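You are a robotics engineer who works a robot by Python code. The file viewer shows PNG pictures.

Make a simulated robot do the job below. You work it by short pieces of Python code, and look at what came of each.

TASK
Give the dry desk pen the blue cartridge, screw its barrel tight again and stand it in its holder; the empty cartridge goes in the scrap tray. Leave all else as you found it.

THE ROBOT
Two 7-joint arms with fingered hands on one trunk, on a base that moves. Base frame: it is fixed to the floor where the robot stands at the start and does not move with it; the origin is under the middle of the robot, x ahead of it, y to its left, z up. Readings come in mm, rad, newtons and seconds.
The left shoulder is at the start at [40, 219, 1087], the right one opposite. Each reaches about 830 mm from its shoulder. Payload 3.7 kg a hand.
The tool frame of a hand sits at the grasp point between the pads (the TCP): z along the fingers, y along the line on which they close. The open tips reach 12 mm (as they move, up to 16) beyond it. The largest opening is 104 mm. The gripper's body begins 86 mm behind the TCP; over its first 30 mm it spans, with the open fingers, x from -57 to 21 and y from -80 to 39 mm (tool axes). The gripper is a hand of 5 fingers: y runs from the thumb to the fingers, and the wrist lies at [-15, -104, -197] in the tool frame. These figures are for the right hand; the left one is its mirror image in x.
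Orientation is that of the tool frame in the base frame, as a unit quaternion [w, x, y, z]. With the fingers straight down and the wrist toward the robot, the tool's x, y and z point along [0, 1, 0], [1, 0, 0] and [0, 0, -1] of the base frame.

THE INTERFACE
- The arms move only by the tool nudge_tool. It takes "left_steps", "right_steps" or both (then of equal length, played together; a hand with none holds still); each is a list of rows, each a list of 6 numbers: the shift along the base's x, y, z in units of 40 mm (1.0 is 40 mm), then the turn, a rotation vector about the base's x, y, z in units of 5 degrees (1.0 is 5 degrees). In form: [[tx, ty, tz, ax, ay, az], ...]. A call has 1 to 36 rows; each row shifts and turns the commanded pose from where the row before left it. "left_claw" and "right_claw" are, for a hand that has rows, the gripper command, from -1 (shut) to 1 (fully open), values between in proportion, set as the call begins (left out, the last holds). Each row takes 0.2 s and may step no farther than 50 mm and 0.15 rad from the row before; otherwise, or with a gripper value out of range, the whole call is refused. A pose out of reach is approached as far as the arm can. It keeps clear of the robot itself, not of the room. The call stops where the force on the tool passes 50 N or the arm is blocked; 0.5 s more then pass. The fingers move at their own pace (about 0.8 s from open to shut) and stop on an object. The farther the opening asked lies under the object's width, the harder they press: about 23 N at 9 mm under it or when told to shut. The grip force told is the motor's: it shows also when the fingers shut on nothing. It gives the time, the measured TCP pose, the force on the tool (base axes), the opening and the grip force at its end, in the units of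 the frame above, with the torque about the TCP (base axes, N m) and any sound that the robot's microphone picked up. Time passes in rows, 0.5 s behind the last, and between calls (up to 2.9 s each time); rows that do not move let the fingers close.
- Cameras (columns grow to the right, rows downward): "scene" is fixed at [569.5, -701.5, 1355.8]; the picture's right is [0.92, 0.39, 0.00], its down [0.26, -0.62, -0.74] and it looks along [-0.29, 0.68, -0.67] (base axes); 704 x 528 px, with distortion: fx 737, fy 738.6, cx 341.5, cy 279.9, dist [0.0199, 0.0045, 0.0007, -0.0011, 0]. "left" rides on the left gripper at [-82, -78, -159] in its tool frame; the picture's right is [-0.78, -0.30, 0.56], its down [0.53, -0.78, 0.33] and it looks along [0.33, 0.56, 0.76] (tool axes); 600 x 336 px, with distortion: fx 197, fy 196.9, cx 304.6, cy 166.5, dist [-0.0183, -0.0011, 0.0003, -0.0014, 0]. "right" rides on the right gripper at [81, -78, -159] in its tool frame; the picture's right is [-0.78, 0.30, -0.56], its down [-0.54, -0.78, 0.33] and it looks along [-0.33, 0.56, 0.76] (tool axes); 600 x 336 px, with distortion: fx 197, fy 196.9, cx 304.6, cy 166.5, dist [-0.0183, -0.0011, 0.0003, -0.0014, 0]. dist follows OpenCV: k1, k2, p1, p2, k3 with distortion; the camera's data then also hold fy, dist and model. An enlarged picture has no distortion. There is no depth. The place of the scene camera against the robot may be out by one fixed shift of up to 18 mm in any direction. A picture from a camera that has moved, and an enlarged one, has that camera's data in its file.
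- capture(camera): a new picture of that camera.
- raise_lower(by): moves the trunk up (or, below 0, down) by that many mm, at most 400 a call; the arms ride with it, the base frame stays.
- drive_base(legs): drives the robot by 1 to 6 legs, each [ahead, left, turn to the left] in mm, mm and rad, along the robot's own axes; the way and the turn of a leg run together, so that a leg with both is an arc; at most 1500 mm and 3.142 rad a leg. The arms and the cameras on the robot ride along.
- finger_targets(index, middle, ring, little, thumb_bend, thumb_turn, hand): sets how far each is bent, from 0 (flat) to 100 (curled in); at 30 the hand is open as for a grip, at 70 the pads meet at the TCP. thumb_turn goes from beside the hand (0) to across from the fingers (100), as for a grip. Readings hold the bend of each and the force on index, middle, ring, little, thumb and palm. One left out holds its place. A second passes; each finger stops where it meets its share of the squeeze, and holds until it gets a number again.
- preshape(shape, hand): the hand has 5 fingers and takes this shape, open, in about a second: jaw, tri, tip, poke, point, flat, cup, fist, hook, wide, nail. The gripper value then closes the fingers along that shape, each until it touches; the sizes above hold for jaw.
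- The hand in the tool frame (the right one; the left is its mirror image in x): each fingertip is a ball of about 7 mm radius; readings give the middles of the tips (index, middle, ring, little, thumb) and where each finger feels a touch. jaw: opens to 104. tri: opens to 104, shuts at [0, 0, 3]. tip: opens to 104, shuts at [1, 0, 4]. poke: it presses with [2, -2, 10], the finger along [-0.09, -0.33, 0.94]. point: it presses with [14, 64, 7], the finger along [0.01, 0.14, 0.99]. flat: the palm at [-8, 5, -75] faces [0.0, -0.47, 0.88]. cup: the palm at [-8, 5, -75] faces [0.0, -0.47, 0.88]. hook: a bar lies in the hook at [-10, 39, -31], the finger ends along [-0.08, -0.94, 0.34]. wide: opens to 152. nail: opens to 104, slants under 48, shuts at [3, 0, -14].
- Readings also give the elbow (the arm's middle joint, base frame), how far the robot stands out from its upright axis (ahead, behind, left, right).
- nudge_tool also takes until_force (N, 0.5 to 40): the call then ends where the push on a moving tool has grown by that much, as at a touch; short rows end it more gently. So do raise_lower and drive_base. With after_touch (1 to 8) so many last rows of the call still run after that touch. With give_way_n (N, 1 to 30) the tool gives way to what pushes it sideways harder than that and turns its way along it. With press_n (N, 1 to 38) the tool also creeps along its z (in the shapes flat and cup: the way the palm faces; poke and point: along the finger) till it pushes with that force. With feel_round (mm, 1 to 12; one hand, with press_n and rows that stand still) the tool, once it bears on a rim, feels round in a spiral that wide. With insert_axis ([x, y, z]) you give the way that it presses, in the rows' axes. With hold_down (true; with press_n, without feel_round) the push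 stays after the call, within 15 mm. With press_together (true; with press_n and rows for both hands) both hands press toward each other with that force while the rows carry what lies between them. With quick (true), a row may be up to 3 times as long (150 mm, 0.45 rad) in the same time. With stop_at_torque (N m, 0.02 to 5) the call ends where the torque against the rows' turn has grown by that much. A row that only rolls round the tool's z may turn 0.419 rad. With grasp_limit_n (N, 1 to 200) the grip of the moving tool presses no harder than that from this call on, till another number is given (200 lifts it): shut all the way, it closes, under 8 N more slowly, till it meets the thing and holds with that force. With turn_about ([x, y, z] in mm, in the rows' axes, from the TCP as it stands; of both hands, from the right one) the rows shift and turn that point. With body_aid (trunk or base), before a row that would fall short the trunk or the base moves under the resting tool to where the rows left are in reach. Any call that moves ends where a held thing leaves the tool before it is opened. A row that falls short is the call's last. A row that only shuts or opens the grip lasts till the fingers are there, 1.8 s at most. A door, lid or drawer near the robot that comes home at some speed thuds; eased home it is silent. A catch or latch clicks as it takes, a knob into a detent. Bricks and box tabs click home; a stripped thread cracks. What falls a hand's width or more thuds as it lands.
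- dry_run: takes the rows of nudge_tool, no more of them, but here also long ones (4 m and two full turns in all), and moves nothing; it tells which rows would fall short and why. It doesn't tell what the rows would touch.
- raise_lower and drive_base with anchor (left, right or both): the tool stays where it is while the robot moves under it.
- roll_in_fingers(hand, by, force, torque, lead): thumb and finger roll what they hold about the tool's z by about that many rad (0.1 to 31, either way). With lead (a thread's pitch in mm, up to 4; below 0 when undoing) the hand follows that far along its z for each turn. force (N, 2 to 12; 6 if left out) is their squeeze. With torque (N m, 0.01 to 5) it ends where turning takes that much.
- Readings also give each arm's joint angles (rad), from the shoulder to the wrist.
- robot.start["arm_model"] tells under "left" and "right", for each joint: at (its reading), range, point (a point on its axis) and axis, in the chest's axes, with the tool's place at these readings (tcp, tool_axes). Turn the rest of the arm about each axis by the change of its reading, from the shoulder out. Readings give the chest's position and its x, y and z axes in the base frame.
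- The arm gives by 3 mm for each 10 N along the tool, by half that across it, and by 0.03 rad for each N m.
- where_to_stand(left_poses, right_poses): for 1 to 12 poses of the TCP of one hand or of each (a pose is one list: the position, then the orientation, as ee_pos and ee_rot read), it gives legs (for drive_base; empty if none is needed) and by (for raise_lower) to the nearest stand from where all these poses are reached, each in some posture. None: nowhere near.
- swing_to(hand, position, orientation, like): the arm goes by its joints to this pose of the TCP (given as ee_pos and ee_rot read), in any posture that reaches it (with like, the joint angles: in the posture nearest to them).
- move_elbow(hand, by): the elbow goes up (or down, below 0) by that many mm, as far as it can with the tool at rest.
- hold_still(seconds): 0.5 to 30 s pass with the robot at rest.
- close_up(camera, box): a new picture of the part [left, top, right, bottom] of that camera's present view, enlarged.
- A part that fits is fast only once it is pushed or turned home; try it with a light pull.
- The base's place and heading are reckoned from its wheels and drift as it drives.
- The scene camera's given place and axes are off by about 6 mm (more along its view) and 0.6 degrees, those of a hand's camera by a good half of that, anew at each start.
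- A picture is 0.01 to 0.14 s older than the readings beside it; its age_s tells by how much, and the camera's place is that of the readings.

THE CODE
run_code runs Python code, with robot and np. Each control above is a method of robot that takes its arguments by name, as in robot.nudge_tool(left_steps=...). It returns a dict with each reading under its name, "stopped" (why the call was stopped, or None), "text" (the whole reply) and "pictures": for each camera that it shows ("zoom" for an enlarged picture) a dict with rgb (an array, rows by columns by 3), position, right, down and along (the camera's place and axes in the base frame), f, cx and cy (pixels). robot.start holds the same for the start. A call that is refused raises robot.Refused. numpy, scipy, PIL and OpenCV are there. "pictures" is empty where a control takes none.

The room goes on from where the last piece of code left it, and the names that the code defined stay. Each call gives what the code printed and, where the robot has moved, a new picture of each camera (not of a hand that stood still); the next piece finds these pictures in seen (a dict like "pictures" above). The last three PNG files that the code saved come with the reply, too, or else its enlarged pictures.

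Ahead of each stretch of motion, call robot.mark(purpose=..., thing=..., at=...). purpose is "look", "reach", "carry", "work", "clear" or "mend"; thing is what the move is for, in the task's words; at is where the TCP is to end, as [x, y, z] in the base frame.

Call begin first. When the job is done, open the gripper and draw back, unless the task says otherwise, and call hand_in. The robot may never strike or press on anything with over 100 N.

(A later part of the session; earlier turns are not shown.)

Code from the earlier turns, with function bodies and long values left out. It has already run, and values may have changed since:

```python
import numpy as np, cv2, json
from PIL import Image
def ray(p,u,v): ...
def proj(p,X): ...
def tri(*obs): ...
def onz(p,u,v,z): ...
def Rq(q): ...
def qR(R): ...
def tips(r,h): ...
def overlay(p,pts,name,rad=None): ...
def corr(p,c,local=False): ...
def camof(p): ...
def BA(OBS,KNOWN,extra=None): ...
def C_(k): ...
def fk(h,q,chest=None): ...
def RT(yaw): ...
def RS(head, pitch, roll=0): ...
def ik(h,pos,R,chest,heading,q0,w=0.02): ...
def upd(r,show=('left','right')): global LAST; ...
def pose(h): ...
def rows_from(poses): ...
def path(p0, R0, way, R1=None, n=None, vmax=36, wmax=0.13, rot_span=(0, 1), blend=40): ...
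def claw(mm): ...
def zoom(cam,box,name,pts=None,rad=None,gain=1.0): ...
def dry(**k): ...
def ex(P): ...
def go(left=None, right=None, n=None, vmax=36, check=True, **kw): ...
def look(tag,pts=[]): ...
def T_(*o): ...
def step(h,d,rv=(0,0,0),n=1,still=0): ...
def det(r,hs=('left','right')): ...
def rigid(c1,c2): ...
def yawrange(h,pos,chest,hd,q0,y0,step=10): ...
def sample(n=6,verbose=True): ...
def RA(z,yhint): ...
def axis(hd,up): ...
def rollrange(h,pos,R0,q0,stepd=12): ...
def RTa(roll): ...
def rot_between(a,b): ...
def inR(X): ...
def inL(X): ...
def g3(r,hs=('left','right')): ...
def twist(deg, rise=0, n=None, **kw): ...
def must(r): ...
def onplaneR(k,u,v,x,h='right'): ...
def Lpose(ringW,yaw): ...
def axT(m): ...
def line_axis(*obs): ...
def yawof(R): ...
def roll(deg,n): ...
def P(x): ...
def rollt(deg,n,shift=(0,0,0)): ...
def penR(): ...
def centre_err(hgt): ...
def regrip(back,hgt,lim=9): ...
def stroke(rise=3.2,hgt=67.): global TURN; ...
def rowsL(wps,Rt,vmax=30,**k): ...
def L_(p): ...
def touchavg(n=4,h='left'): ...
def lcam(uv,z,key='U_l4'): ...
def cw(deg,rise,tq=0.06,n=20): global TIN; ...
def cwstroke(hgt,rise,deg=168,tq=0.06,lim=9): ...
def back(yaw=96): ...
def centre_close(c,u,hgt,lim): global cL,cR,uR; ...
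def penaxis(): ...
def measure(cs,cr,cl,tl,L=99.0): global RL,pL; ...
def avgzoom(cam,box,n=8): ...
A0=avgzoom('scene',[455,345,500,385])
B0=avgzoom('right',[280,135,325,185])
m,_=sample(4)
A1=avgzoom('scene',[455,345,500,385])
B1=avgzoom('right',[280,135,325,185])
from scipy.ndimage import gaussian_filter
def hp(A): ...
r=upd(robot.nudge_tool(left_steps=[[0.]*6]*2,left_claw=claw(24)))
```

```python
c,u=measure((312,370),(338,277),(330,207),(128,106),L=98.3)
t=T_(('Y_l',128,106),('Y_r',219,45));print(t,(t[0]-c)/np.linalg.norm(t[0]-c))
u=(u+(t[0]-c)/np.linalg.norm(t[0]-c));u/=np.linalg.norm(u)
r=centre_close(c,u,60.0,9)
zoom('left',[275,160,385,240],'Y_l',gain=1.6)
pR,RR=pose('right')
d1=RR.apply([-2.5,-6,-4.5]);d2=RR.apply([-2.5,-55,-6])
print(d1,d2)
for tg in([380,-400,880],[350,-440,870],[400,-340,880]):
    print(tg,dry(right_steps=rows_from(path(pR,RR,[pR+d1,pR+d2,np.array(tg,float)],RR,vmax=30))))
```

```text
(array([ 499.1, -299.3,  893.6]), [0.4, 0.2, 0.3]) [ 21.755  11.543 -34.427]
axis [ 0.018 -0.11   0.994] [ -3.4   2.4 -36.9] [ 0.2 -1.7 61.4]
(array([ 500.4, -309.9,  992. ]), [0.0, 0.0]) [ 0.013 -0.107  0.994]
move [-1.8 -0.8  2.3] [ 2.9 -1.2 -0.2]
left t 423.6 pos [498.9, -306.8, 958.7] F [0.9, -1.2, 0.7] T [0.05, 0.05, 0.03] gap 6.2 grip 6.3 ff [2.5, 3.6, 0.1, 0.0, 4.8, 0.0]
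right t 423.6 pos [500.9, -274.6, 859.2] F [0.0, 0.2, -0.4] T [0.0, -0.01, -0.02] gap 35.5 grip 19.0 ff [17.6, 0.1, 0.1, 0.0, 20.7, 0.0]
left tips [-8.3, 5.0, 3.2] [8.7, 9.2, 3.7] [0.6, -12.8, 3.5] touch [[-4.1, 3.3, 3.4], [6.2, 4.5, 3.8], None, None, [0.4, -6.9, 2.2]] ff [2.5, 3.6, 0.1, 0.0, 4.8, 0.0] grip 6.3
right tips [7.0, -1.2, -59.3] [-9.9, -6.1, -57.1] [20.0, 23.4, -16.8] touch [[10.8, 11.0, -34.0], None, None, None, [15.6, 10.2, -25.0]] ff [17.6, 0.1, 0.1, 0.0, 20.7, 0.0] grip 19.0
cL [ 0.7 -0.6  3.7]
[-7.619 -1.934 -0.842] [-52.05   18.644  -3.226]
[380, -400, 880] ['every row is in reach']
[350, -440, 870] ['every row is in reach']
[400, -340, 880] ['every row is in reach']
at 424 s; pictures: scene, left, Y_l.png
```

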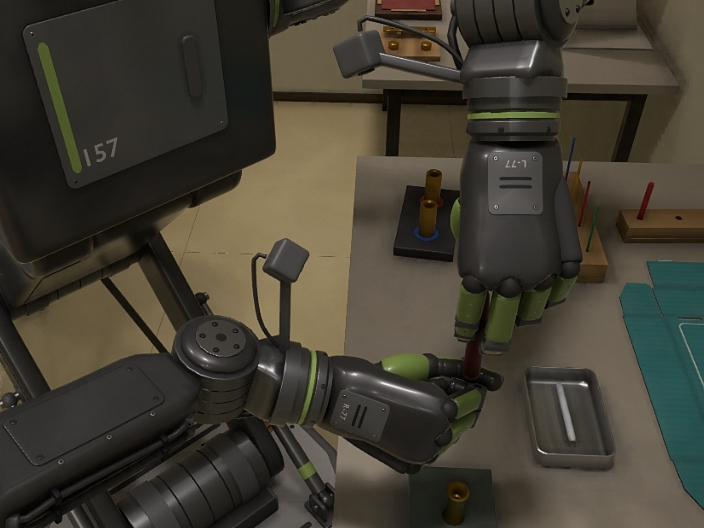

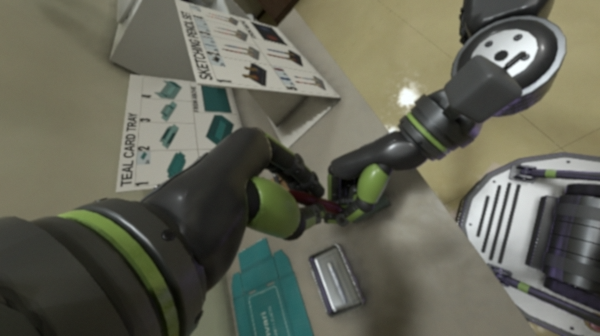

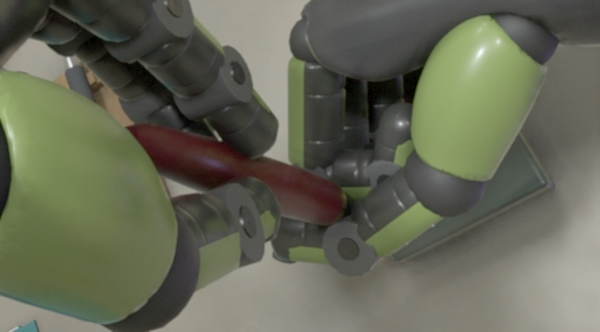

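```python
robot.mark(purpose='clear',thing='section of the desk pen',at=[375.,-390.,880.])
r=upd(robot.finger_targets(thumb_bend=66,thumb_turn=87,hand='right'));g3(r)
zoom('scene',[430,330,530,430],'Y_s',gain=1.4)
zoom('right',[255,95,345,225],'Y_r',gain=1.6)
zoom('left',[275,160,385,240],'Y_l',gain=1.6);
```

```text
left t 424.5 pos [498.9, -306.6, 958.5] F [0.6, 0.3, -0.9] T [0.01, -0.01, -0.02] gap 4.7 grip 6.1 ff [2.1, 3.5, 0.0, 0.1, 5.1, 0.0]
right t 424.5 pos [500.9, -274.9, 859.3] F [-0.8, -0.2, 0.2] T [-0.03, 0.0, 0.0] gap 48.5 grip 0.0 ff [0.1, 0.0, 0.0, 0.0, 0.1, 0.0]
left tips [-8.3, 5.0, 3.2] [8.7, 9.2, 3.7] [0.2, -12.1, 2.9] touch [[-4.2, 2.6, 4.0], [6.7, 4.6, 3.9], None, None, [0.1, -7.2, 3.4]] ff [2.1, 3.5, 0.0, 0.1, 5.1, 0.0] grip 6.1
right tips [7.0, -1.2, -59.3] [-9.9, -6.1, -57.1] [16.6, -13.8, 1.8] touch None ff [0.1, 0.0, 0.0, 0.0, 0.1, 0.0] grip 0.0
at 425 s; pictures: scene, right, Y_s.png, Y_r.png, Y_l.png
```

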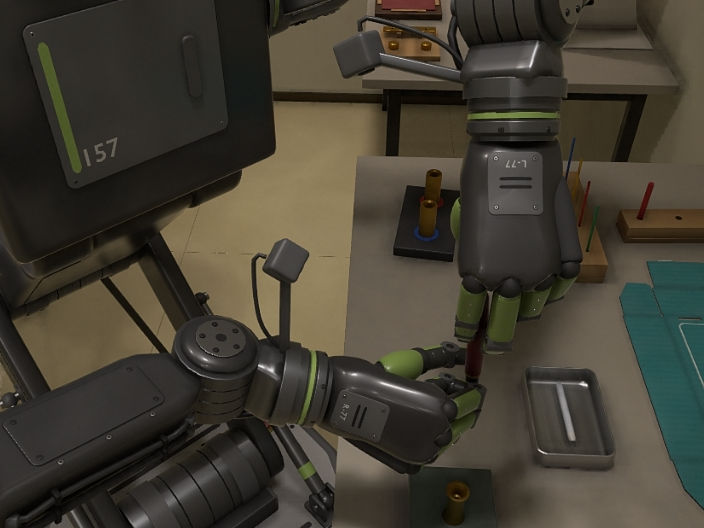

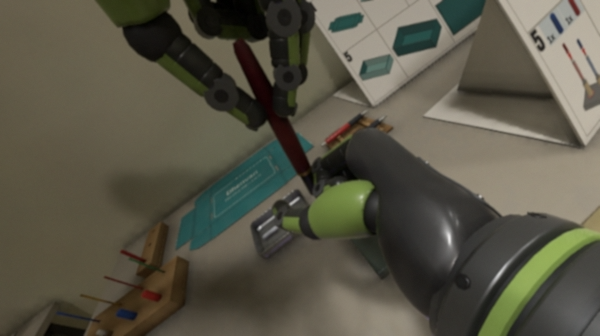

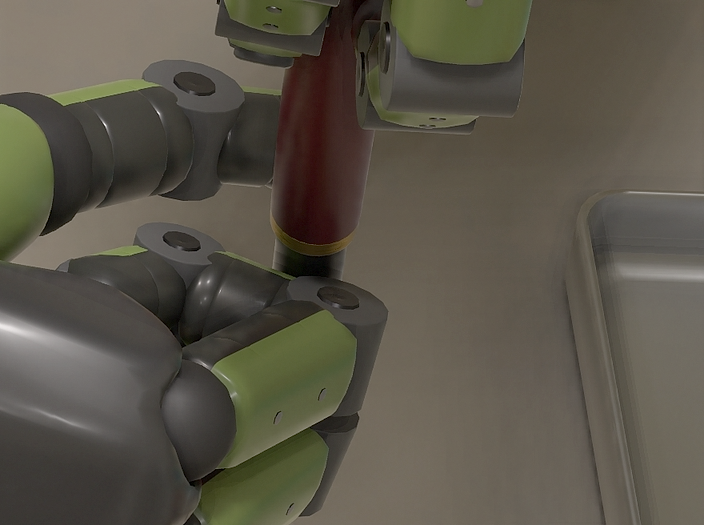

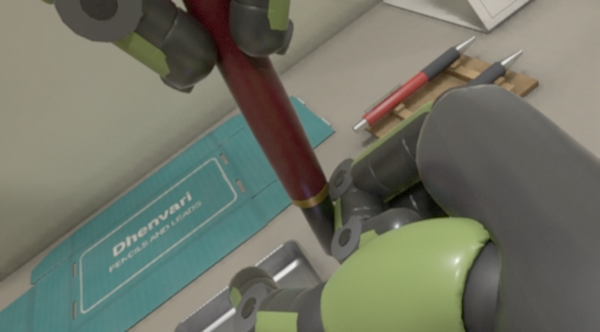

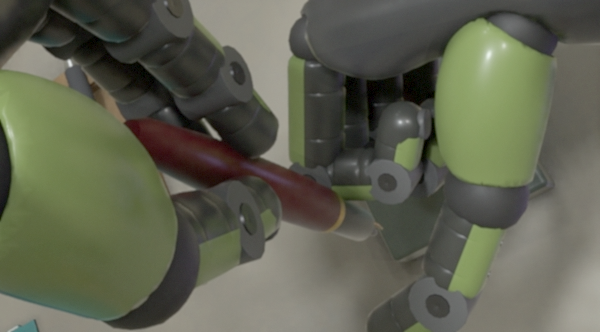

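```python
pR,RR=pose('right')
r=must(go(right=([pR+RR.apply([-3,-4,-6]),pR+RR.apply([-4,-45,-14]),[375,-390,880]],RR),vmax=24));g3(r,('left',))
zoom('scene',[430,330,530,430],'Y_s',gain=1.4)
zoom('scene',[425,465,495,528],'H_s',gain=1.4)
zoom('left',[275,160,405,250],'Y_l',gain=1.6);
```

```text
left t 427.9 pos [498.8, -307.2, 958.6] F [-0.7, 0.0, -0.3] T [-0.01, 0.0, -0.03] gap 4.7 grip 7.5 ff [1.9, 4.8, 0.0, 0.0, 6.2, 0.0]
right t 427.9 pos [375.0, -389.2, 880.7] F [-0.2, 0.0, 0.3] T [0.01, 0.0, 0.02] gap 48.8 grip 0.1 ff [0.0, 0.0, 0.1, 0.0, 0.1, 0.0]
left tips [-9.0, 5.3, 4.4] [8.7, 9.2, 3.7] [0.2, -12.1, 2.9] touch [[-3.2, 2.5, 4.0], [6.8, 5.7, 4.3], None, None, [1.2, -6.3, 2.5]] ff [1.9, 4.8, 0.0, 0.0, 6.2, 0.0] grip 7.5
at 428 s; pictures: scene, right, Y_s.png, H_s.png, Y_l.png
```

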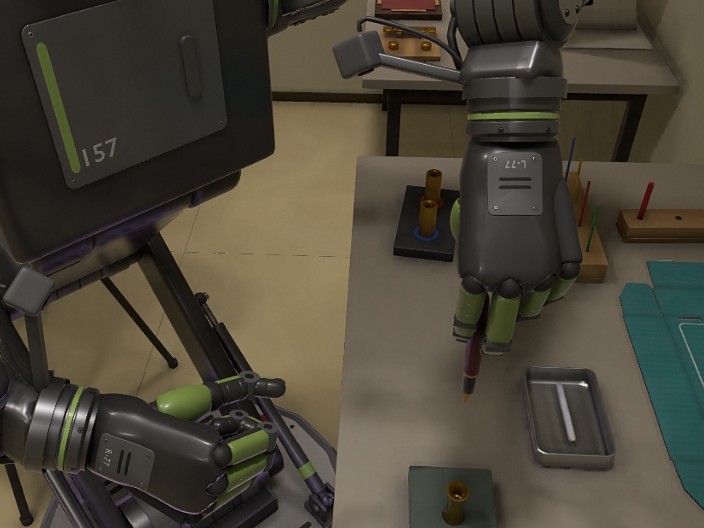

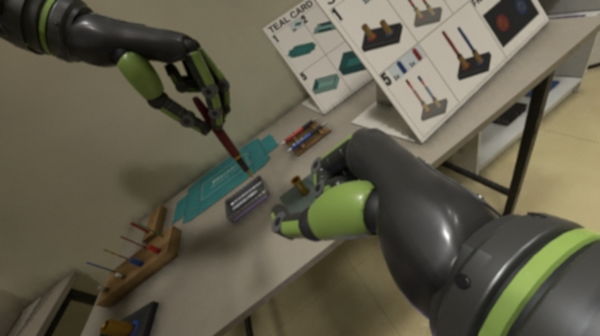

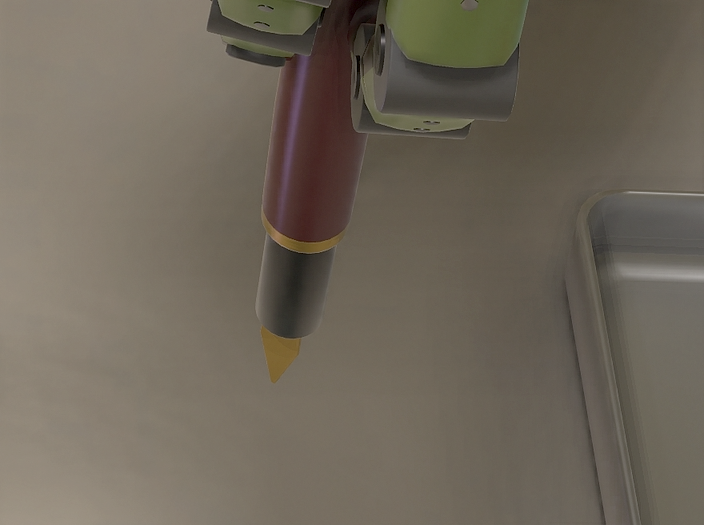

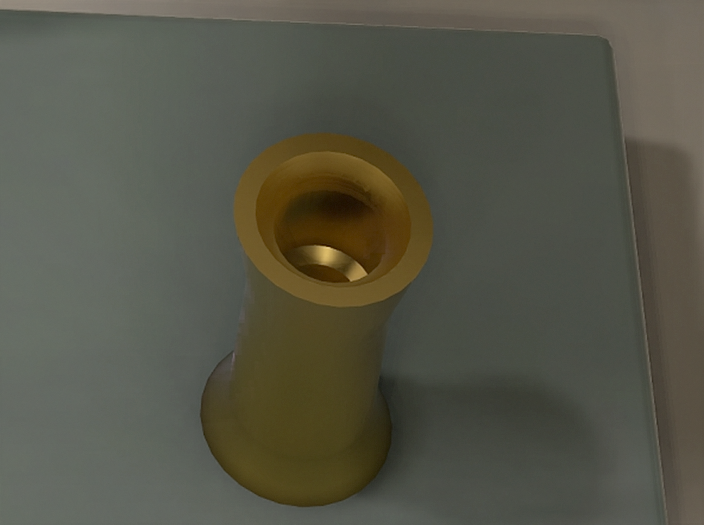

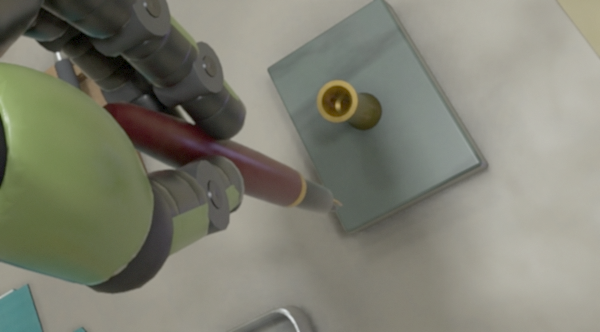

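```python
zoom('right',[185,90,320,205],'Y_r',gain=1.6)
zoom('right',[230,140,310,200],'Y_r2',gain=1.6)
zoom('left',[320,175,380,230],'Y_l2',gain=1.4);
```

```text
at 428 s; pictures: Y_r.png, Y_r2.png, Y_l2.png
```

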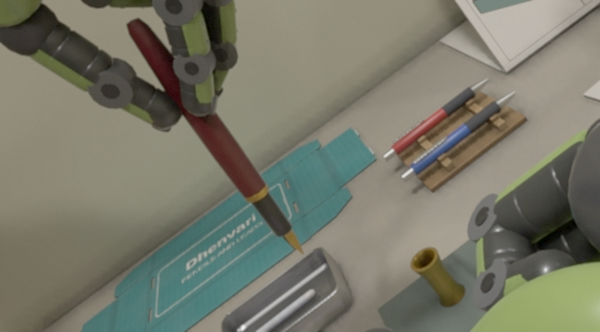

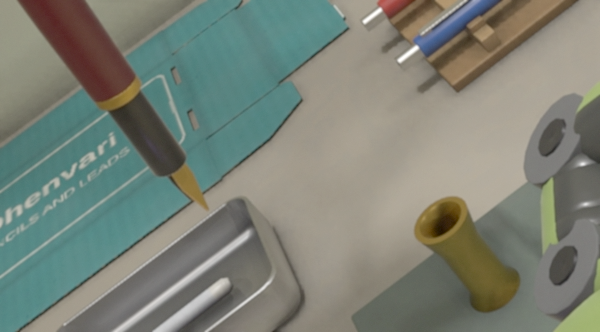

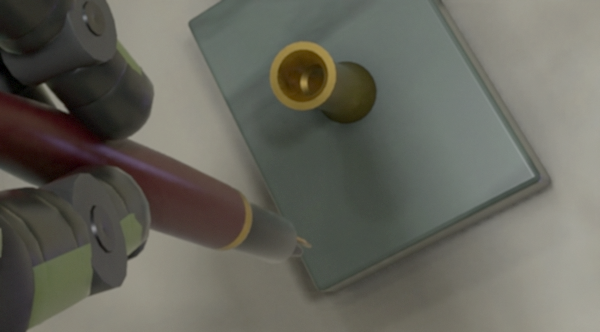

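```python
pL,RL=pose('left')
nib=T_(('Y_s',274,382),('Y_r2',207,209),('Y_l2',311,245));col=T_(('Y_s',305,222),('Y_r2',118,90),('Y_l2',225,218));se=T_(('Y_s',288,313),('Y_r2',171,163),('Y_l2',279,240))
rim=T_(('H_s',333,219),('Y_r2',441,219),('Y_l2',303,76));fb=T_(('H_s',296,420),('Y_r2',495,289),('Y_l2',346,93))
for n,x in zip('nib col se rim foot'.split(),(nib,col,se,rim,fb)):print(n,x,L_(x[0]))
ax=line_axis(('Y_s',(288,313),(326,90)),('Y_r',(284,231),(137,24)),('Y_l',(320,199),(120,112)));print('axis',ax,(col[0]-se[0])/np.linalg.norm(col[0]-se[0]),(col[0]-nib[0])/np.linalg.norm(col[0]-nib[0]))
g=pL+RL.apply([1.2,-0.4,3.7]);print('via grip',(g-se[0])/np.linalg.norm(g-se[0]),'funnel axis',rim[0]-fb[0])
```

```text
nib (array([ 498.1, -291.9,  848.8]), [0.8, 1.1, 1.2]) [  1.4  -2.4 110.8]
col (array([ 499. , -297.1,  895.1]), [1.2, 1.7, 1.8]) [ 1.8 -2.3 64.2]
se (array([ 498.5, -293.1,  867.9]), [0.9, 1.6, 1.6]) [ 2.  -3.2 91.7]
rim (array([ 512.7, -342.4,  795.9]), [1.1, 1.9, 1.9]) [ -4.5  55.5 157.5]
foot (array([ 513.1, -342.2,  757.1]), [1.1, 1.8, 1.8]) [ -5.3  59.7 196. ]
axis [ 0.011 -0.149  0.989] [ 0.018 -0.145  0.989] [ 0.019 -0.112  0.994]
via grip [ 0.014 -0.146  0.989] funnel axis [-0.4 -0.2 38.8]
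at 428 s; pictures: none, as the robot has not moved
```

```python
axw=np.array([0.014,-0.146,0.989]);axw/=np.linalg.norm(axw)
seL=RL.inv().apply(se[0]-pL);axL=RL.inv().apply(axw);RIM=rim[0].copy()
Rt=rot_between(axw,np.array([0,0,1.]))*RL
pt=RIM+[0,0,27]-Rt.apply(seL);print(pt,yawof(Rt))
print(dry(left_steps=rowsL([pt+[-2,6,22],pt,pt-[0,0,45]],Rt,vmax=12)))
robot.mark(purpose='carry',thing='desk pen',at=[float(v) for v in pt-[0,0,42]])
r=must(go(left=([pt+[-2,7,24],pt],Rt),vmax=10));g3(r,('left',))
zoom('scene',[425,425,505,515],'H_s',gain=1.4)
zoom('right',[225,115,315,200],'H_r',gain=1.6)
zoom('left',[300,180,380,240],'H_l',gain=1.4);
```

```text
[ 511.715 -343.104  914.682] -68.99246026517956
['every row is in reach']
left t 430.2 pos [512.3, -341.7, 914.8] F [0.0, 0.1, 0.1] T [-0.02, 0.02, -0.05] gap 4.7 grip 7.9 ff [2.0, 4.9, 0.0, 0.1, 6.1, 0.0]
right t 430.2 pos [375.3, -389.2, 880.6] F [-0.1, 0.9, 0.6] T [-0.02, 0.0, -0.01] gap 48.8 grip 0.0 ff [0.0, 0.1, 0.0, 0.1, 0.1, 0.0]
left tips [-9.0, 5.3, 4.4] [8.7, 9.2, 3.7] [0.2, -12.1, 2.9] touch [[-3.7, 2.3, 3.9], [6.1, 4.9, 4.5], None, None, [1.1, -6.3, 2.9]] ff [2.0, 4.9, 0.0, 0.1, 6.1, 0.0] grip 7.9
at 430 s; pictures: scene, left, H_s.png, H_r.png, H_l.png
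```

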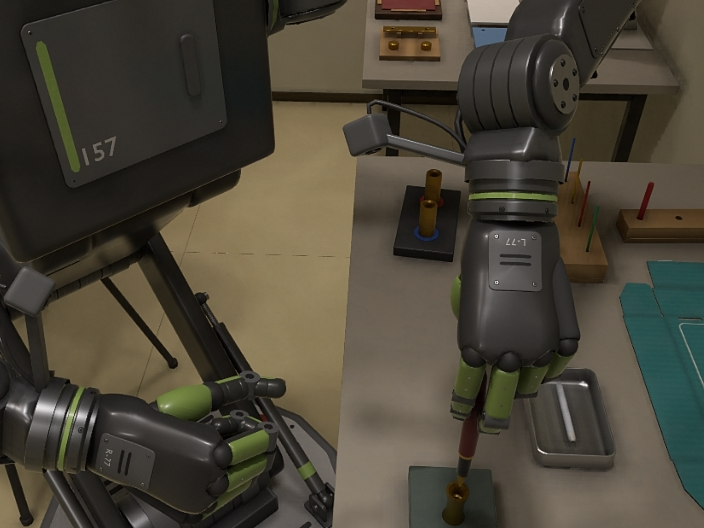

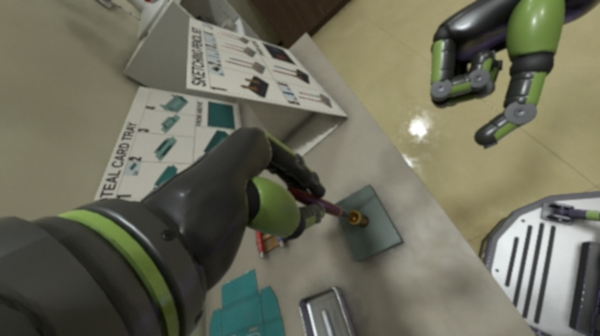

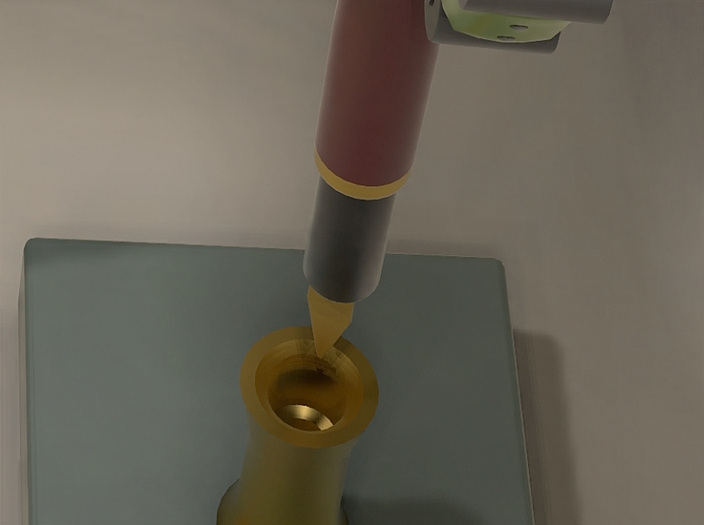

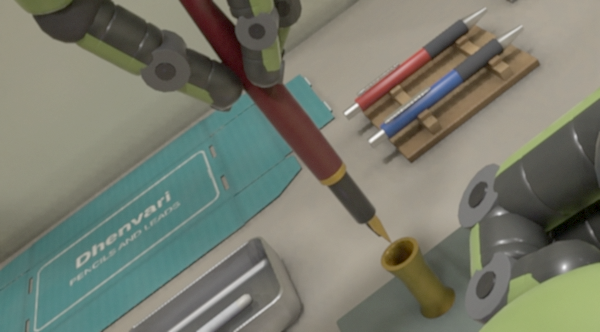

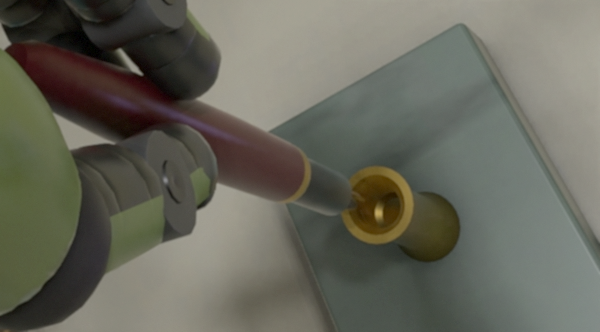

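```python
pL,RL=pose('left')
se=T_(('H_s',341,272),('H_r',366,214),('H_l',337,196));rim=T_(('H_s',309,386),('H_r',400,253),('H_l',378,205));print(se,rim)
print(line_axis(('H_s',(341,272),(378,55)),('H_r',(366,214),(203,0)),('H_l',(337,196),(22,60))))
d=rim[0]-se[0];print(d)
r=upd(robot.nudge_tool(left_steps=step('l',[d[0],d[1],-12],n=3)+step('l',[0,0,d[2]+12-3],n=4),until_force=1.5));g3(r,('left',))
zoom('scene',[425,440,505,528],'H_s',gain=1.4)
zoom('right',[240,130,320,205],'H_r',gain=1.6)
zoom('left',[300,180,380,240],'H_l',gain=1.4);
```

```text
(array([ 512.7, -342.5,  824.6]), [0.5, 0.8, 0.6]) (array([ 512. , -344.4,  797.6]), [0.6, 0.7, 0.2])
[-0.01  -0.012  1.   ]
[ -0.7  -1.9 -27. ]
left t 432.6 pos [510.4, -342.5, 884.3] F [0.2, 0.2, -0.4] T [-0.03, 0.0, 0.01] gap 4.7 grip 8.2 ff [1.9, 4.9, 0.1, 0.0, 6.2, 0.1]
right t 432.6 pos [375.3, -389.3, 880.6] F [0.4, 0.1, -0.7] T [0.0, 0.03, -0.03] gap 48.8 grip 0.1 ff [0.1, 0.0, 0.0, 0.0, 0.0, 0.0]
left tips [-9.0, 5.3, 4.4] [8.7, 9.2, 3.7] [0.2, -12.1, 2.9] touch [[-3.8, 1.5, 4.6], [6.1, 4.3, 3.9], None, None, [0.6, -6.1, 3.0]] ff [1.9, 4.9, 0.1, 0.0, 6.2, 0.1] grip 8.2
at 433 s; pictures: scene, left, H_s.png, H_r.png, H_l.png
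```

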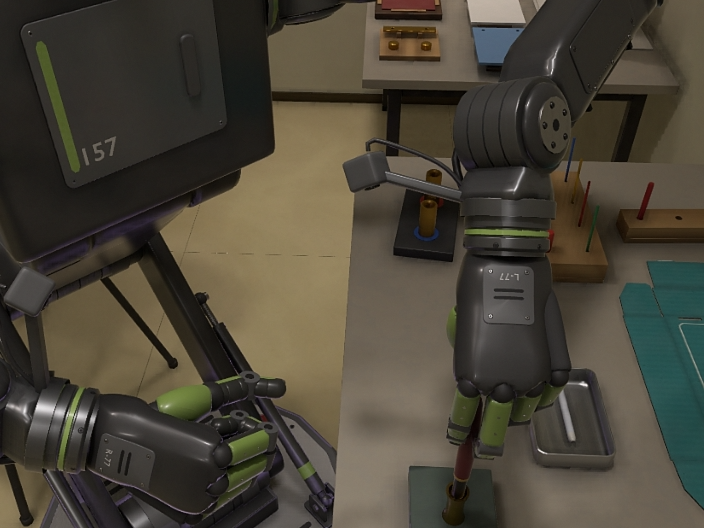

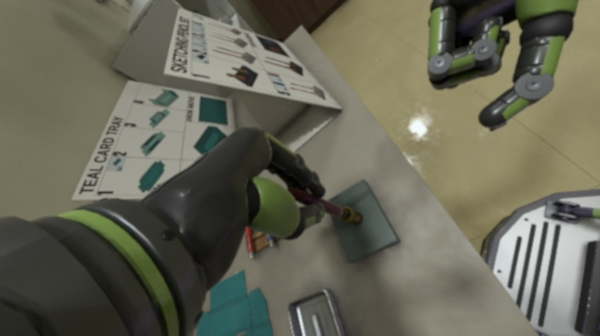

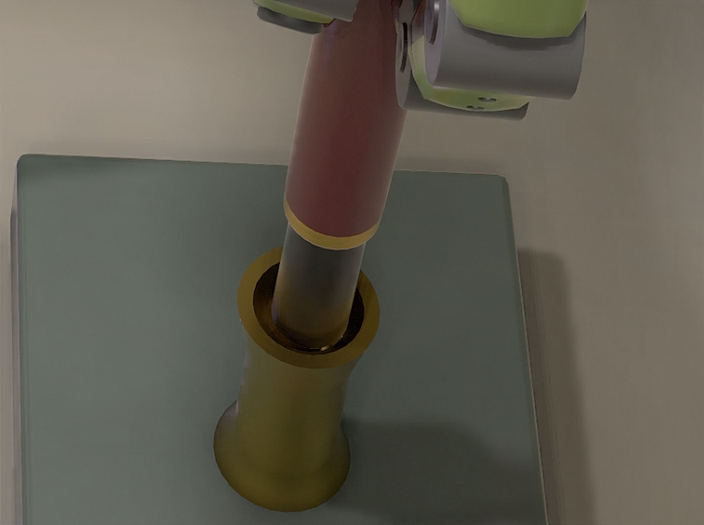

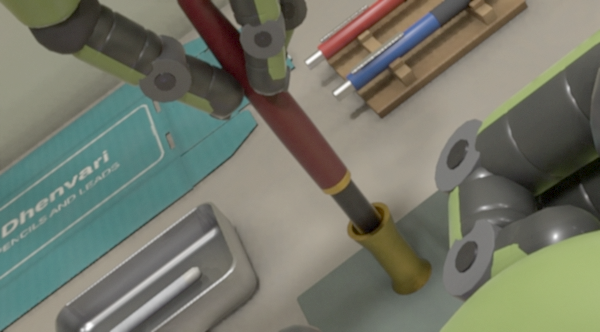

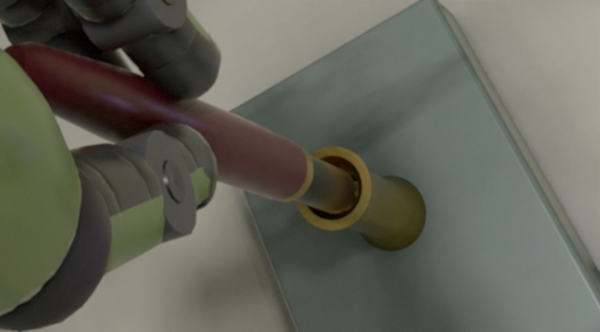

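```python
r=upd(robot.nudge_tool(left_steps=step('l',[0,0,-16],n=10),until_force=1.5));g3(r,('left',))
zoom('scene',[425,440,505,528],'H_s',gain=1.4)
zoom('right',[240,130,320,205],'H_r',gain=1.6)
zoom('left',[300,180,380,240],'H_l',gain=1.4);
```

```text
STOPPED: stopped in row 8 (left hand): the force on the tool changed by as much as was asked; the commanded pose now lies on the row's line, as far along as the tool got
left t 434.8 pos [511.7, -343.0, 872.6] F [-0.1, -0.4, 0.7] T [0.02, 0.01, -0.02] gap 5.0 grip 7.2 ff [2.2, 4.6, 0.0, 0.1, 5.8, 0.0]
right t 434.8 pos [375.2, -389.3, 880.6] F [0.2, 0.6, 0.9] T [0.03, 0.0, 0.01] gap 48.8 grip 0.0 ff [0.1, 0.1, 0.1, 0.1, 0.0, 0.0]
left tips [-9.0, 5.3, 4.4] [8.7, 9.2, 3.7] [-0.2, -12.6, 3.2] touch [[-3.7, 2.7, 3.3], [6.5, 6.0, 3.8], None, None, [0.2, -6.2, 2.7]] ff [2.2, 4.6, 0.0, 0.1, 5.8, 0.0] grip 7.2
at 435 s; pictures: scene, left, H_s.png, H_r.png, H_l.png
```

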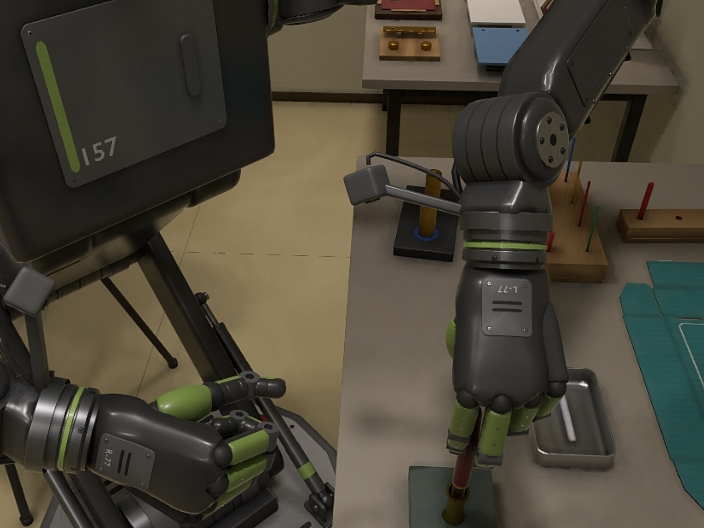

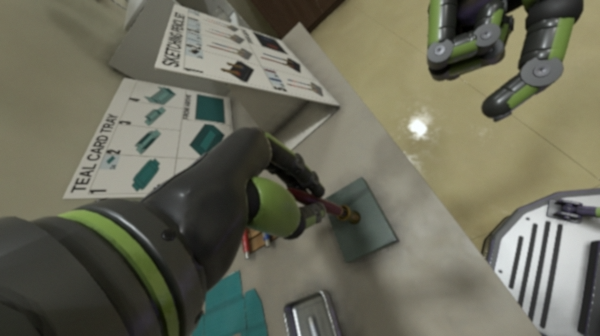

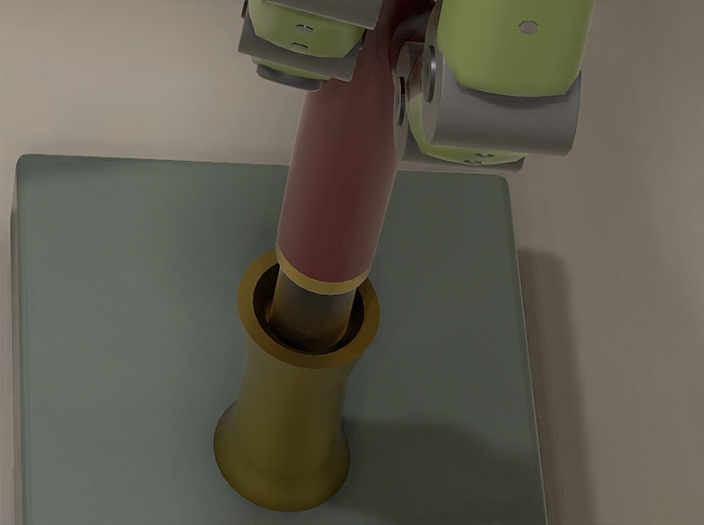

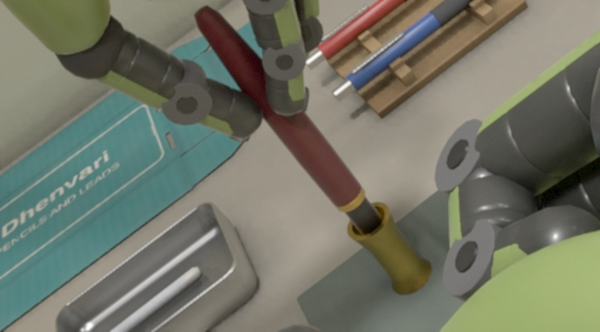

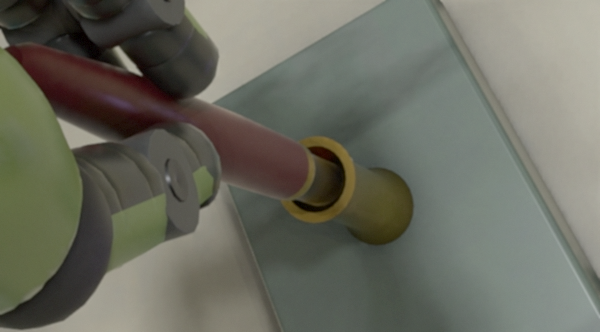

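```python
pL,RL=pose('left')
robot.mark(purpose='clear',thing='desk pen',at=[530.,-220.,1010.])
r=upd(robot.nudge_tool(left_steps=[[0.]*6]*2+step('l',[0,0,30],n=2),left_claw=claw(46)),show=('left',))
p1=pose('left')[0]
r=must(go(left=([p1+[0,2,75],[530,-220,1010]],RL),vmax=30,left_claw=1))
r=upd(robot.preshape(shape='jaw',hand='right'))
zoom('scene',[420,390,520,528],'F_s',gain=1.3)
zoom('scene',[510,355,630,480],'F_t',gain=1.3)
zoom('right',[225,115,325,205],'F_r',gain=1.5);
```

```text
left t 437.1 pos [511.3, -342.0, 903.5] F [0.4, 0.4, -0.3] T [-0.02, 0.02, 0.0] gap 45.9 grip 0.1 ff [0.1, 0.0, 0.1, 0.0, 0.1, 0.1]
left t 439.5 pos [528.6, -220.4, 1009.8] F [-0.1, 0.1, 1.0] T [-0.01, -0.01, 0.0] gap 97.5 grip 0.1 ff [0.0, 0.0, 0.0, 0.0, 0.1, 0.0]
right t 439.5 pos [375.2, -388.7, 880.9] F [0.1, 0.1, 0.6] T [-0.01, 0.01, -0.02] gap 48.8 grip 0.1 ff [0.1, 0.0, 0.0, 0.0, 0.0, 0.1]
left t 440.4 pos [528.6, -220.6, 1009.6] F [0.2, -0.2, -0.1] T [0.0, 0.01, -0.01] gap 97.5 grip 0.0 ff [0.0, 0.0, 0.0, 0.0, 0.1, 0.0]
right t 440.4 pos [375.0, -388.0, 880.5] F [-0.8, -1.4, 0.0] T [-0.01, 0.0, -0.03] gap 92.3 grip 0.1 ff [0.0, 0.0, 0.0, 0.1, 0.0, 0.1]
at 441 s; pictures: scene, right, left, F_s.png, F_t.png, F_r.png
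```

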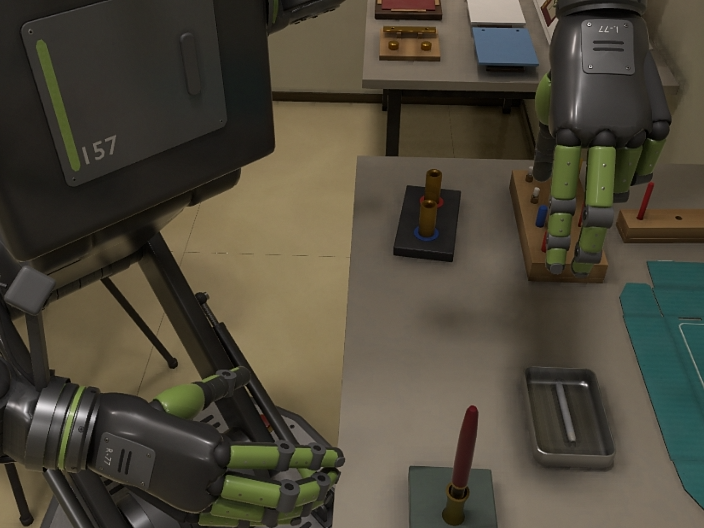

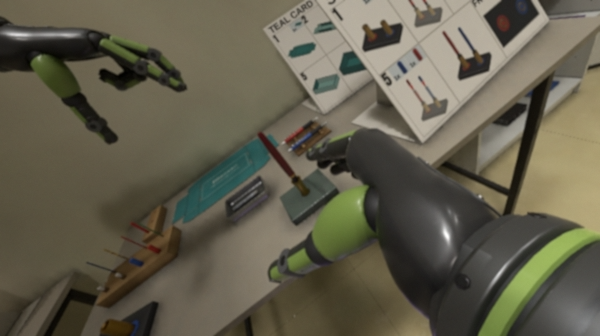

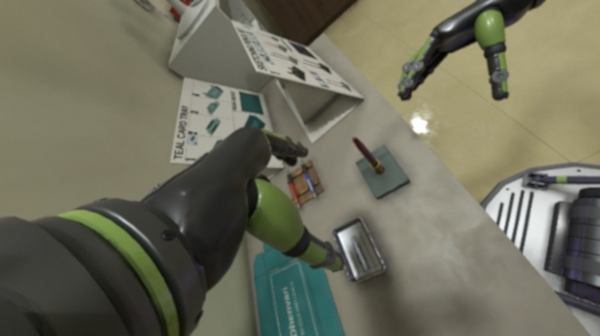

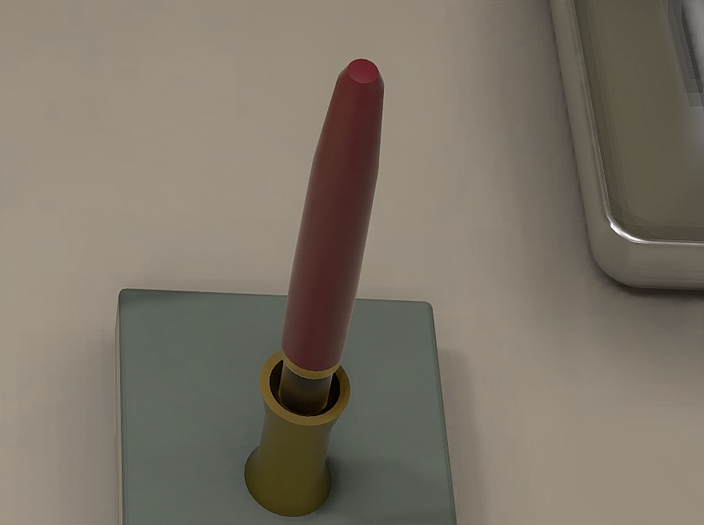

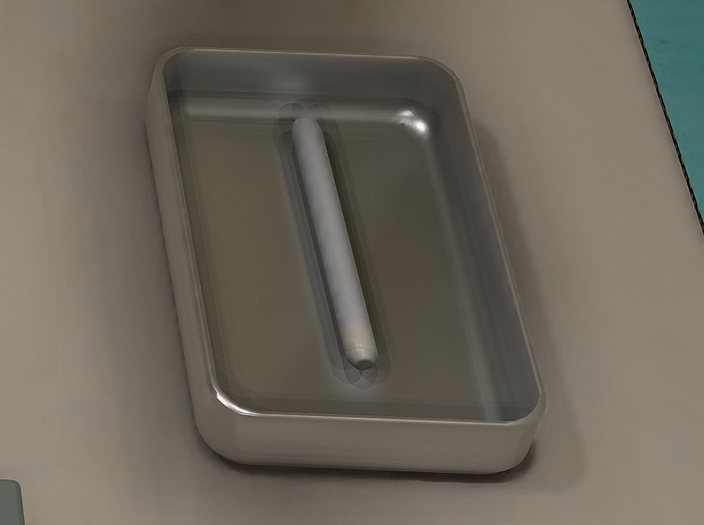

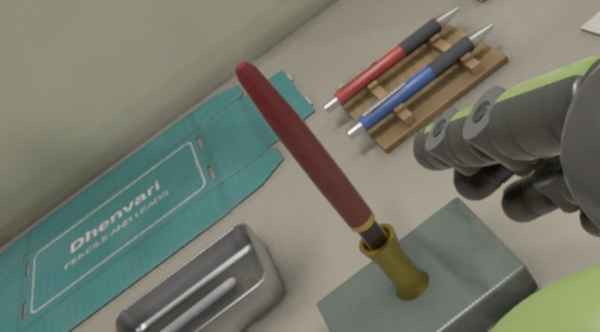

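```python
t=T_(('F_s',362,71),('F_r',242,68));c=T_(('F_s',311,353),('F_r',365,223));print(t,c,np.linalg.norm(t[0]-c[0]),(t[0]-c[0])/np.linalg.norm(t[0]-c[0]))
s0=robot.start['pictures']['scene']['rgb'];s1=robot.capture(camera='scene')['pictures']['scene']['rgb']
Image.fromarray(np.hstack([s0[:,320:],s1[:,320:]])).resize((1536,1056)).save('cmp.png')
```

```text
(array([ 510.8, -343.6,  907.1]), [0.6, 0.6]) (array([ 511.7, -343.8,  809.2]), [0.7, 0.7]) 97.90434106820797 [-0.009  0.002  1.   ]
at 443 s; pictures: cmp.png
```

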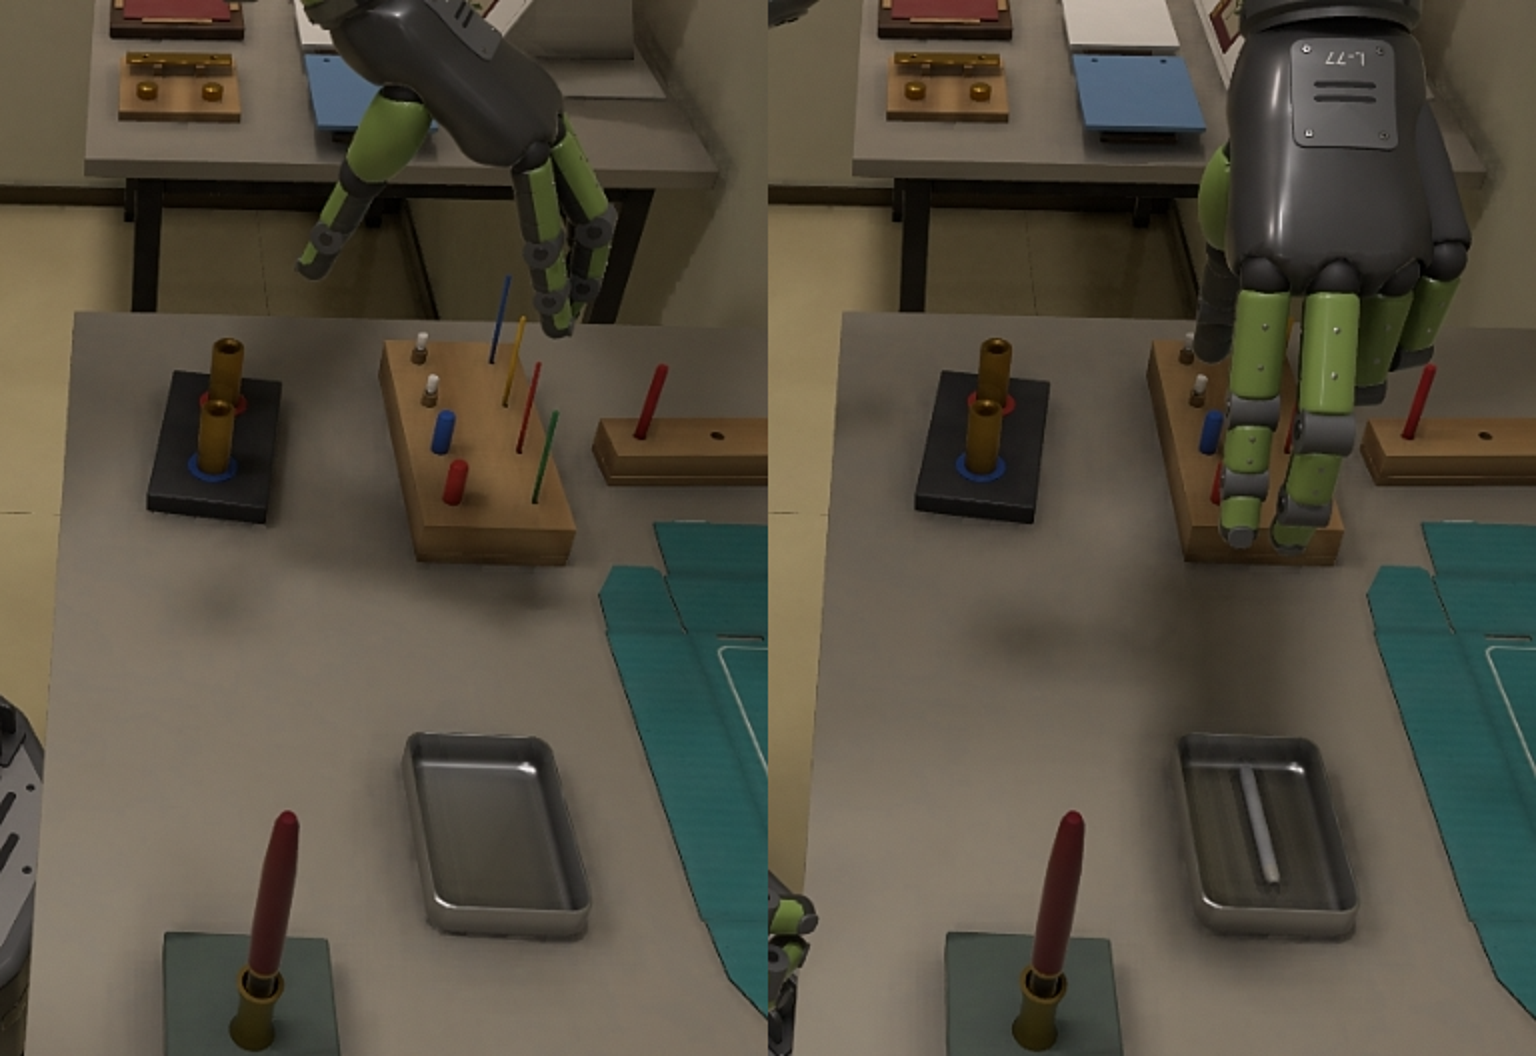

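Request:
hand_in()

```text
Handed in.
```

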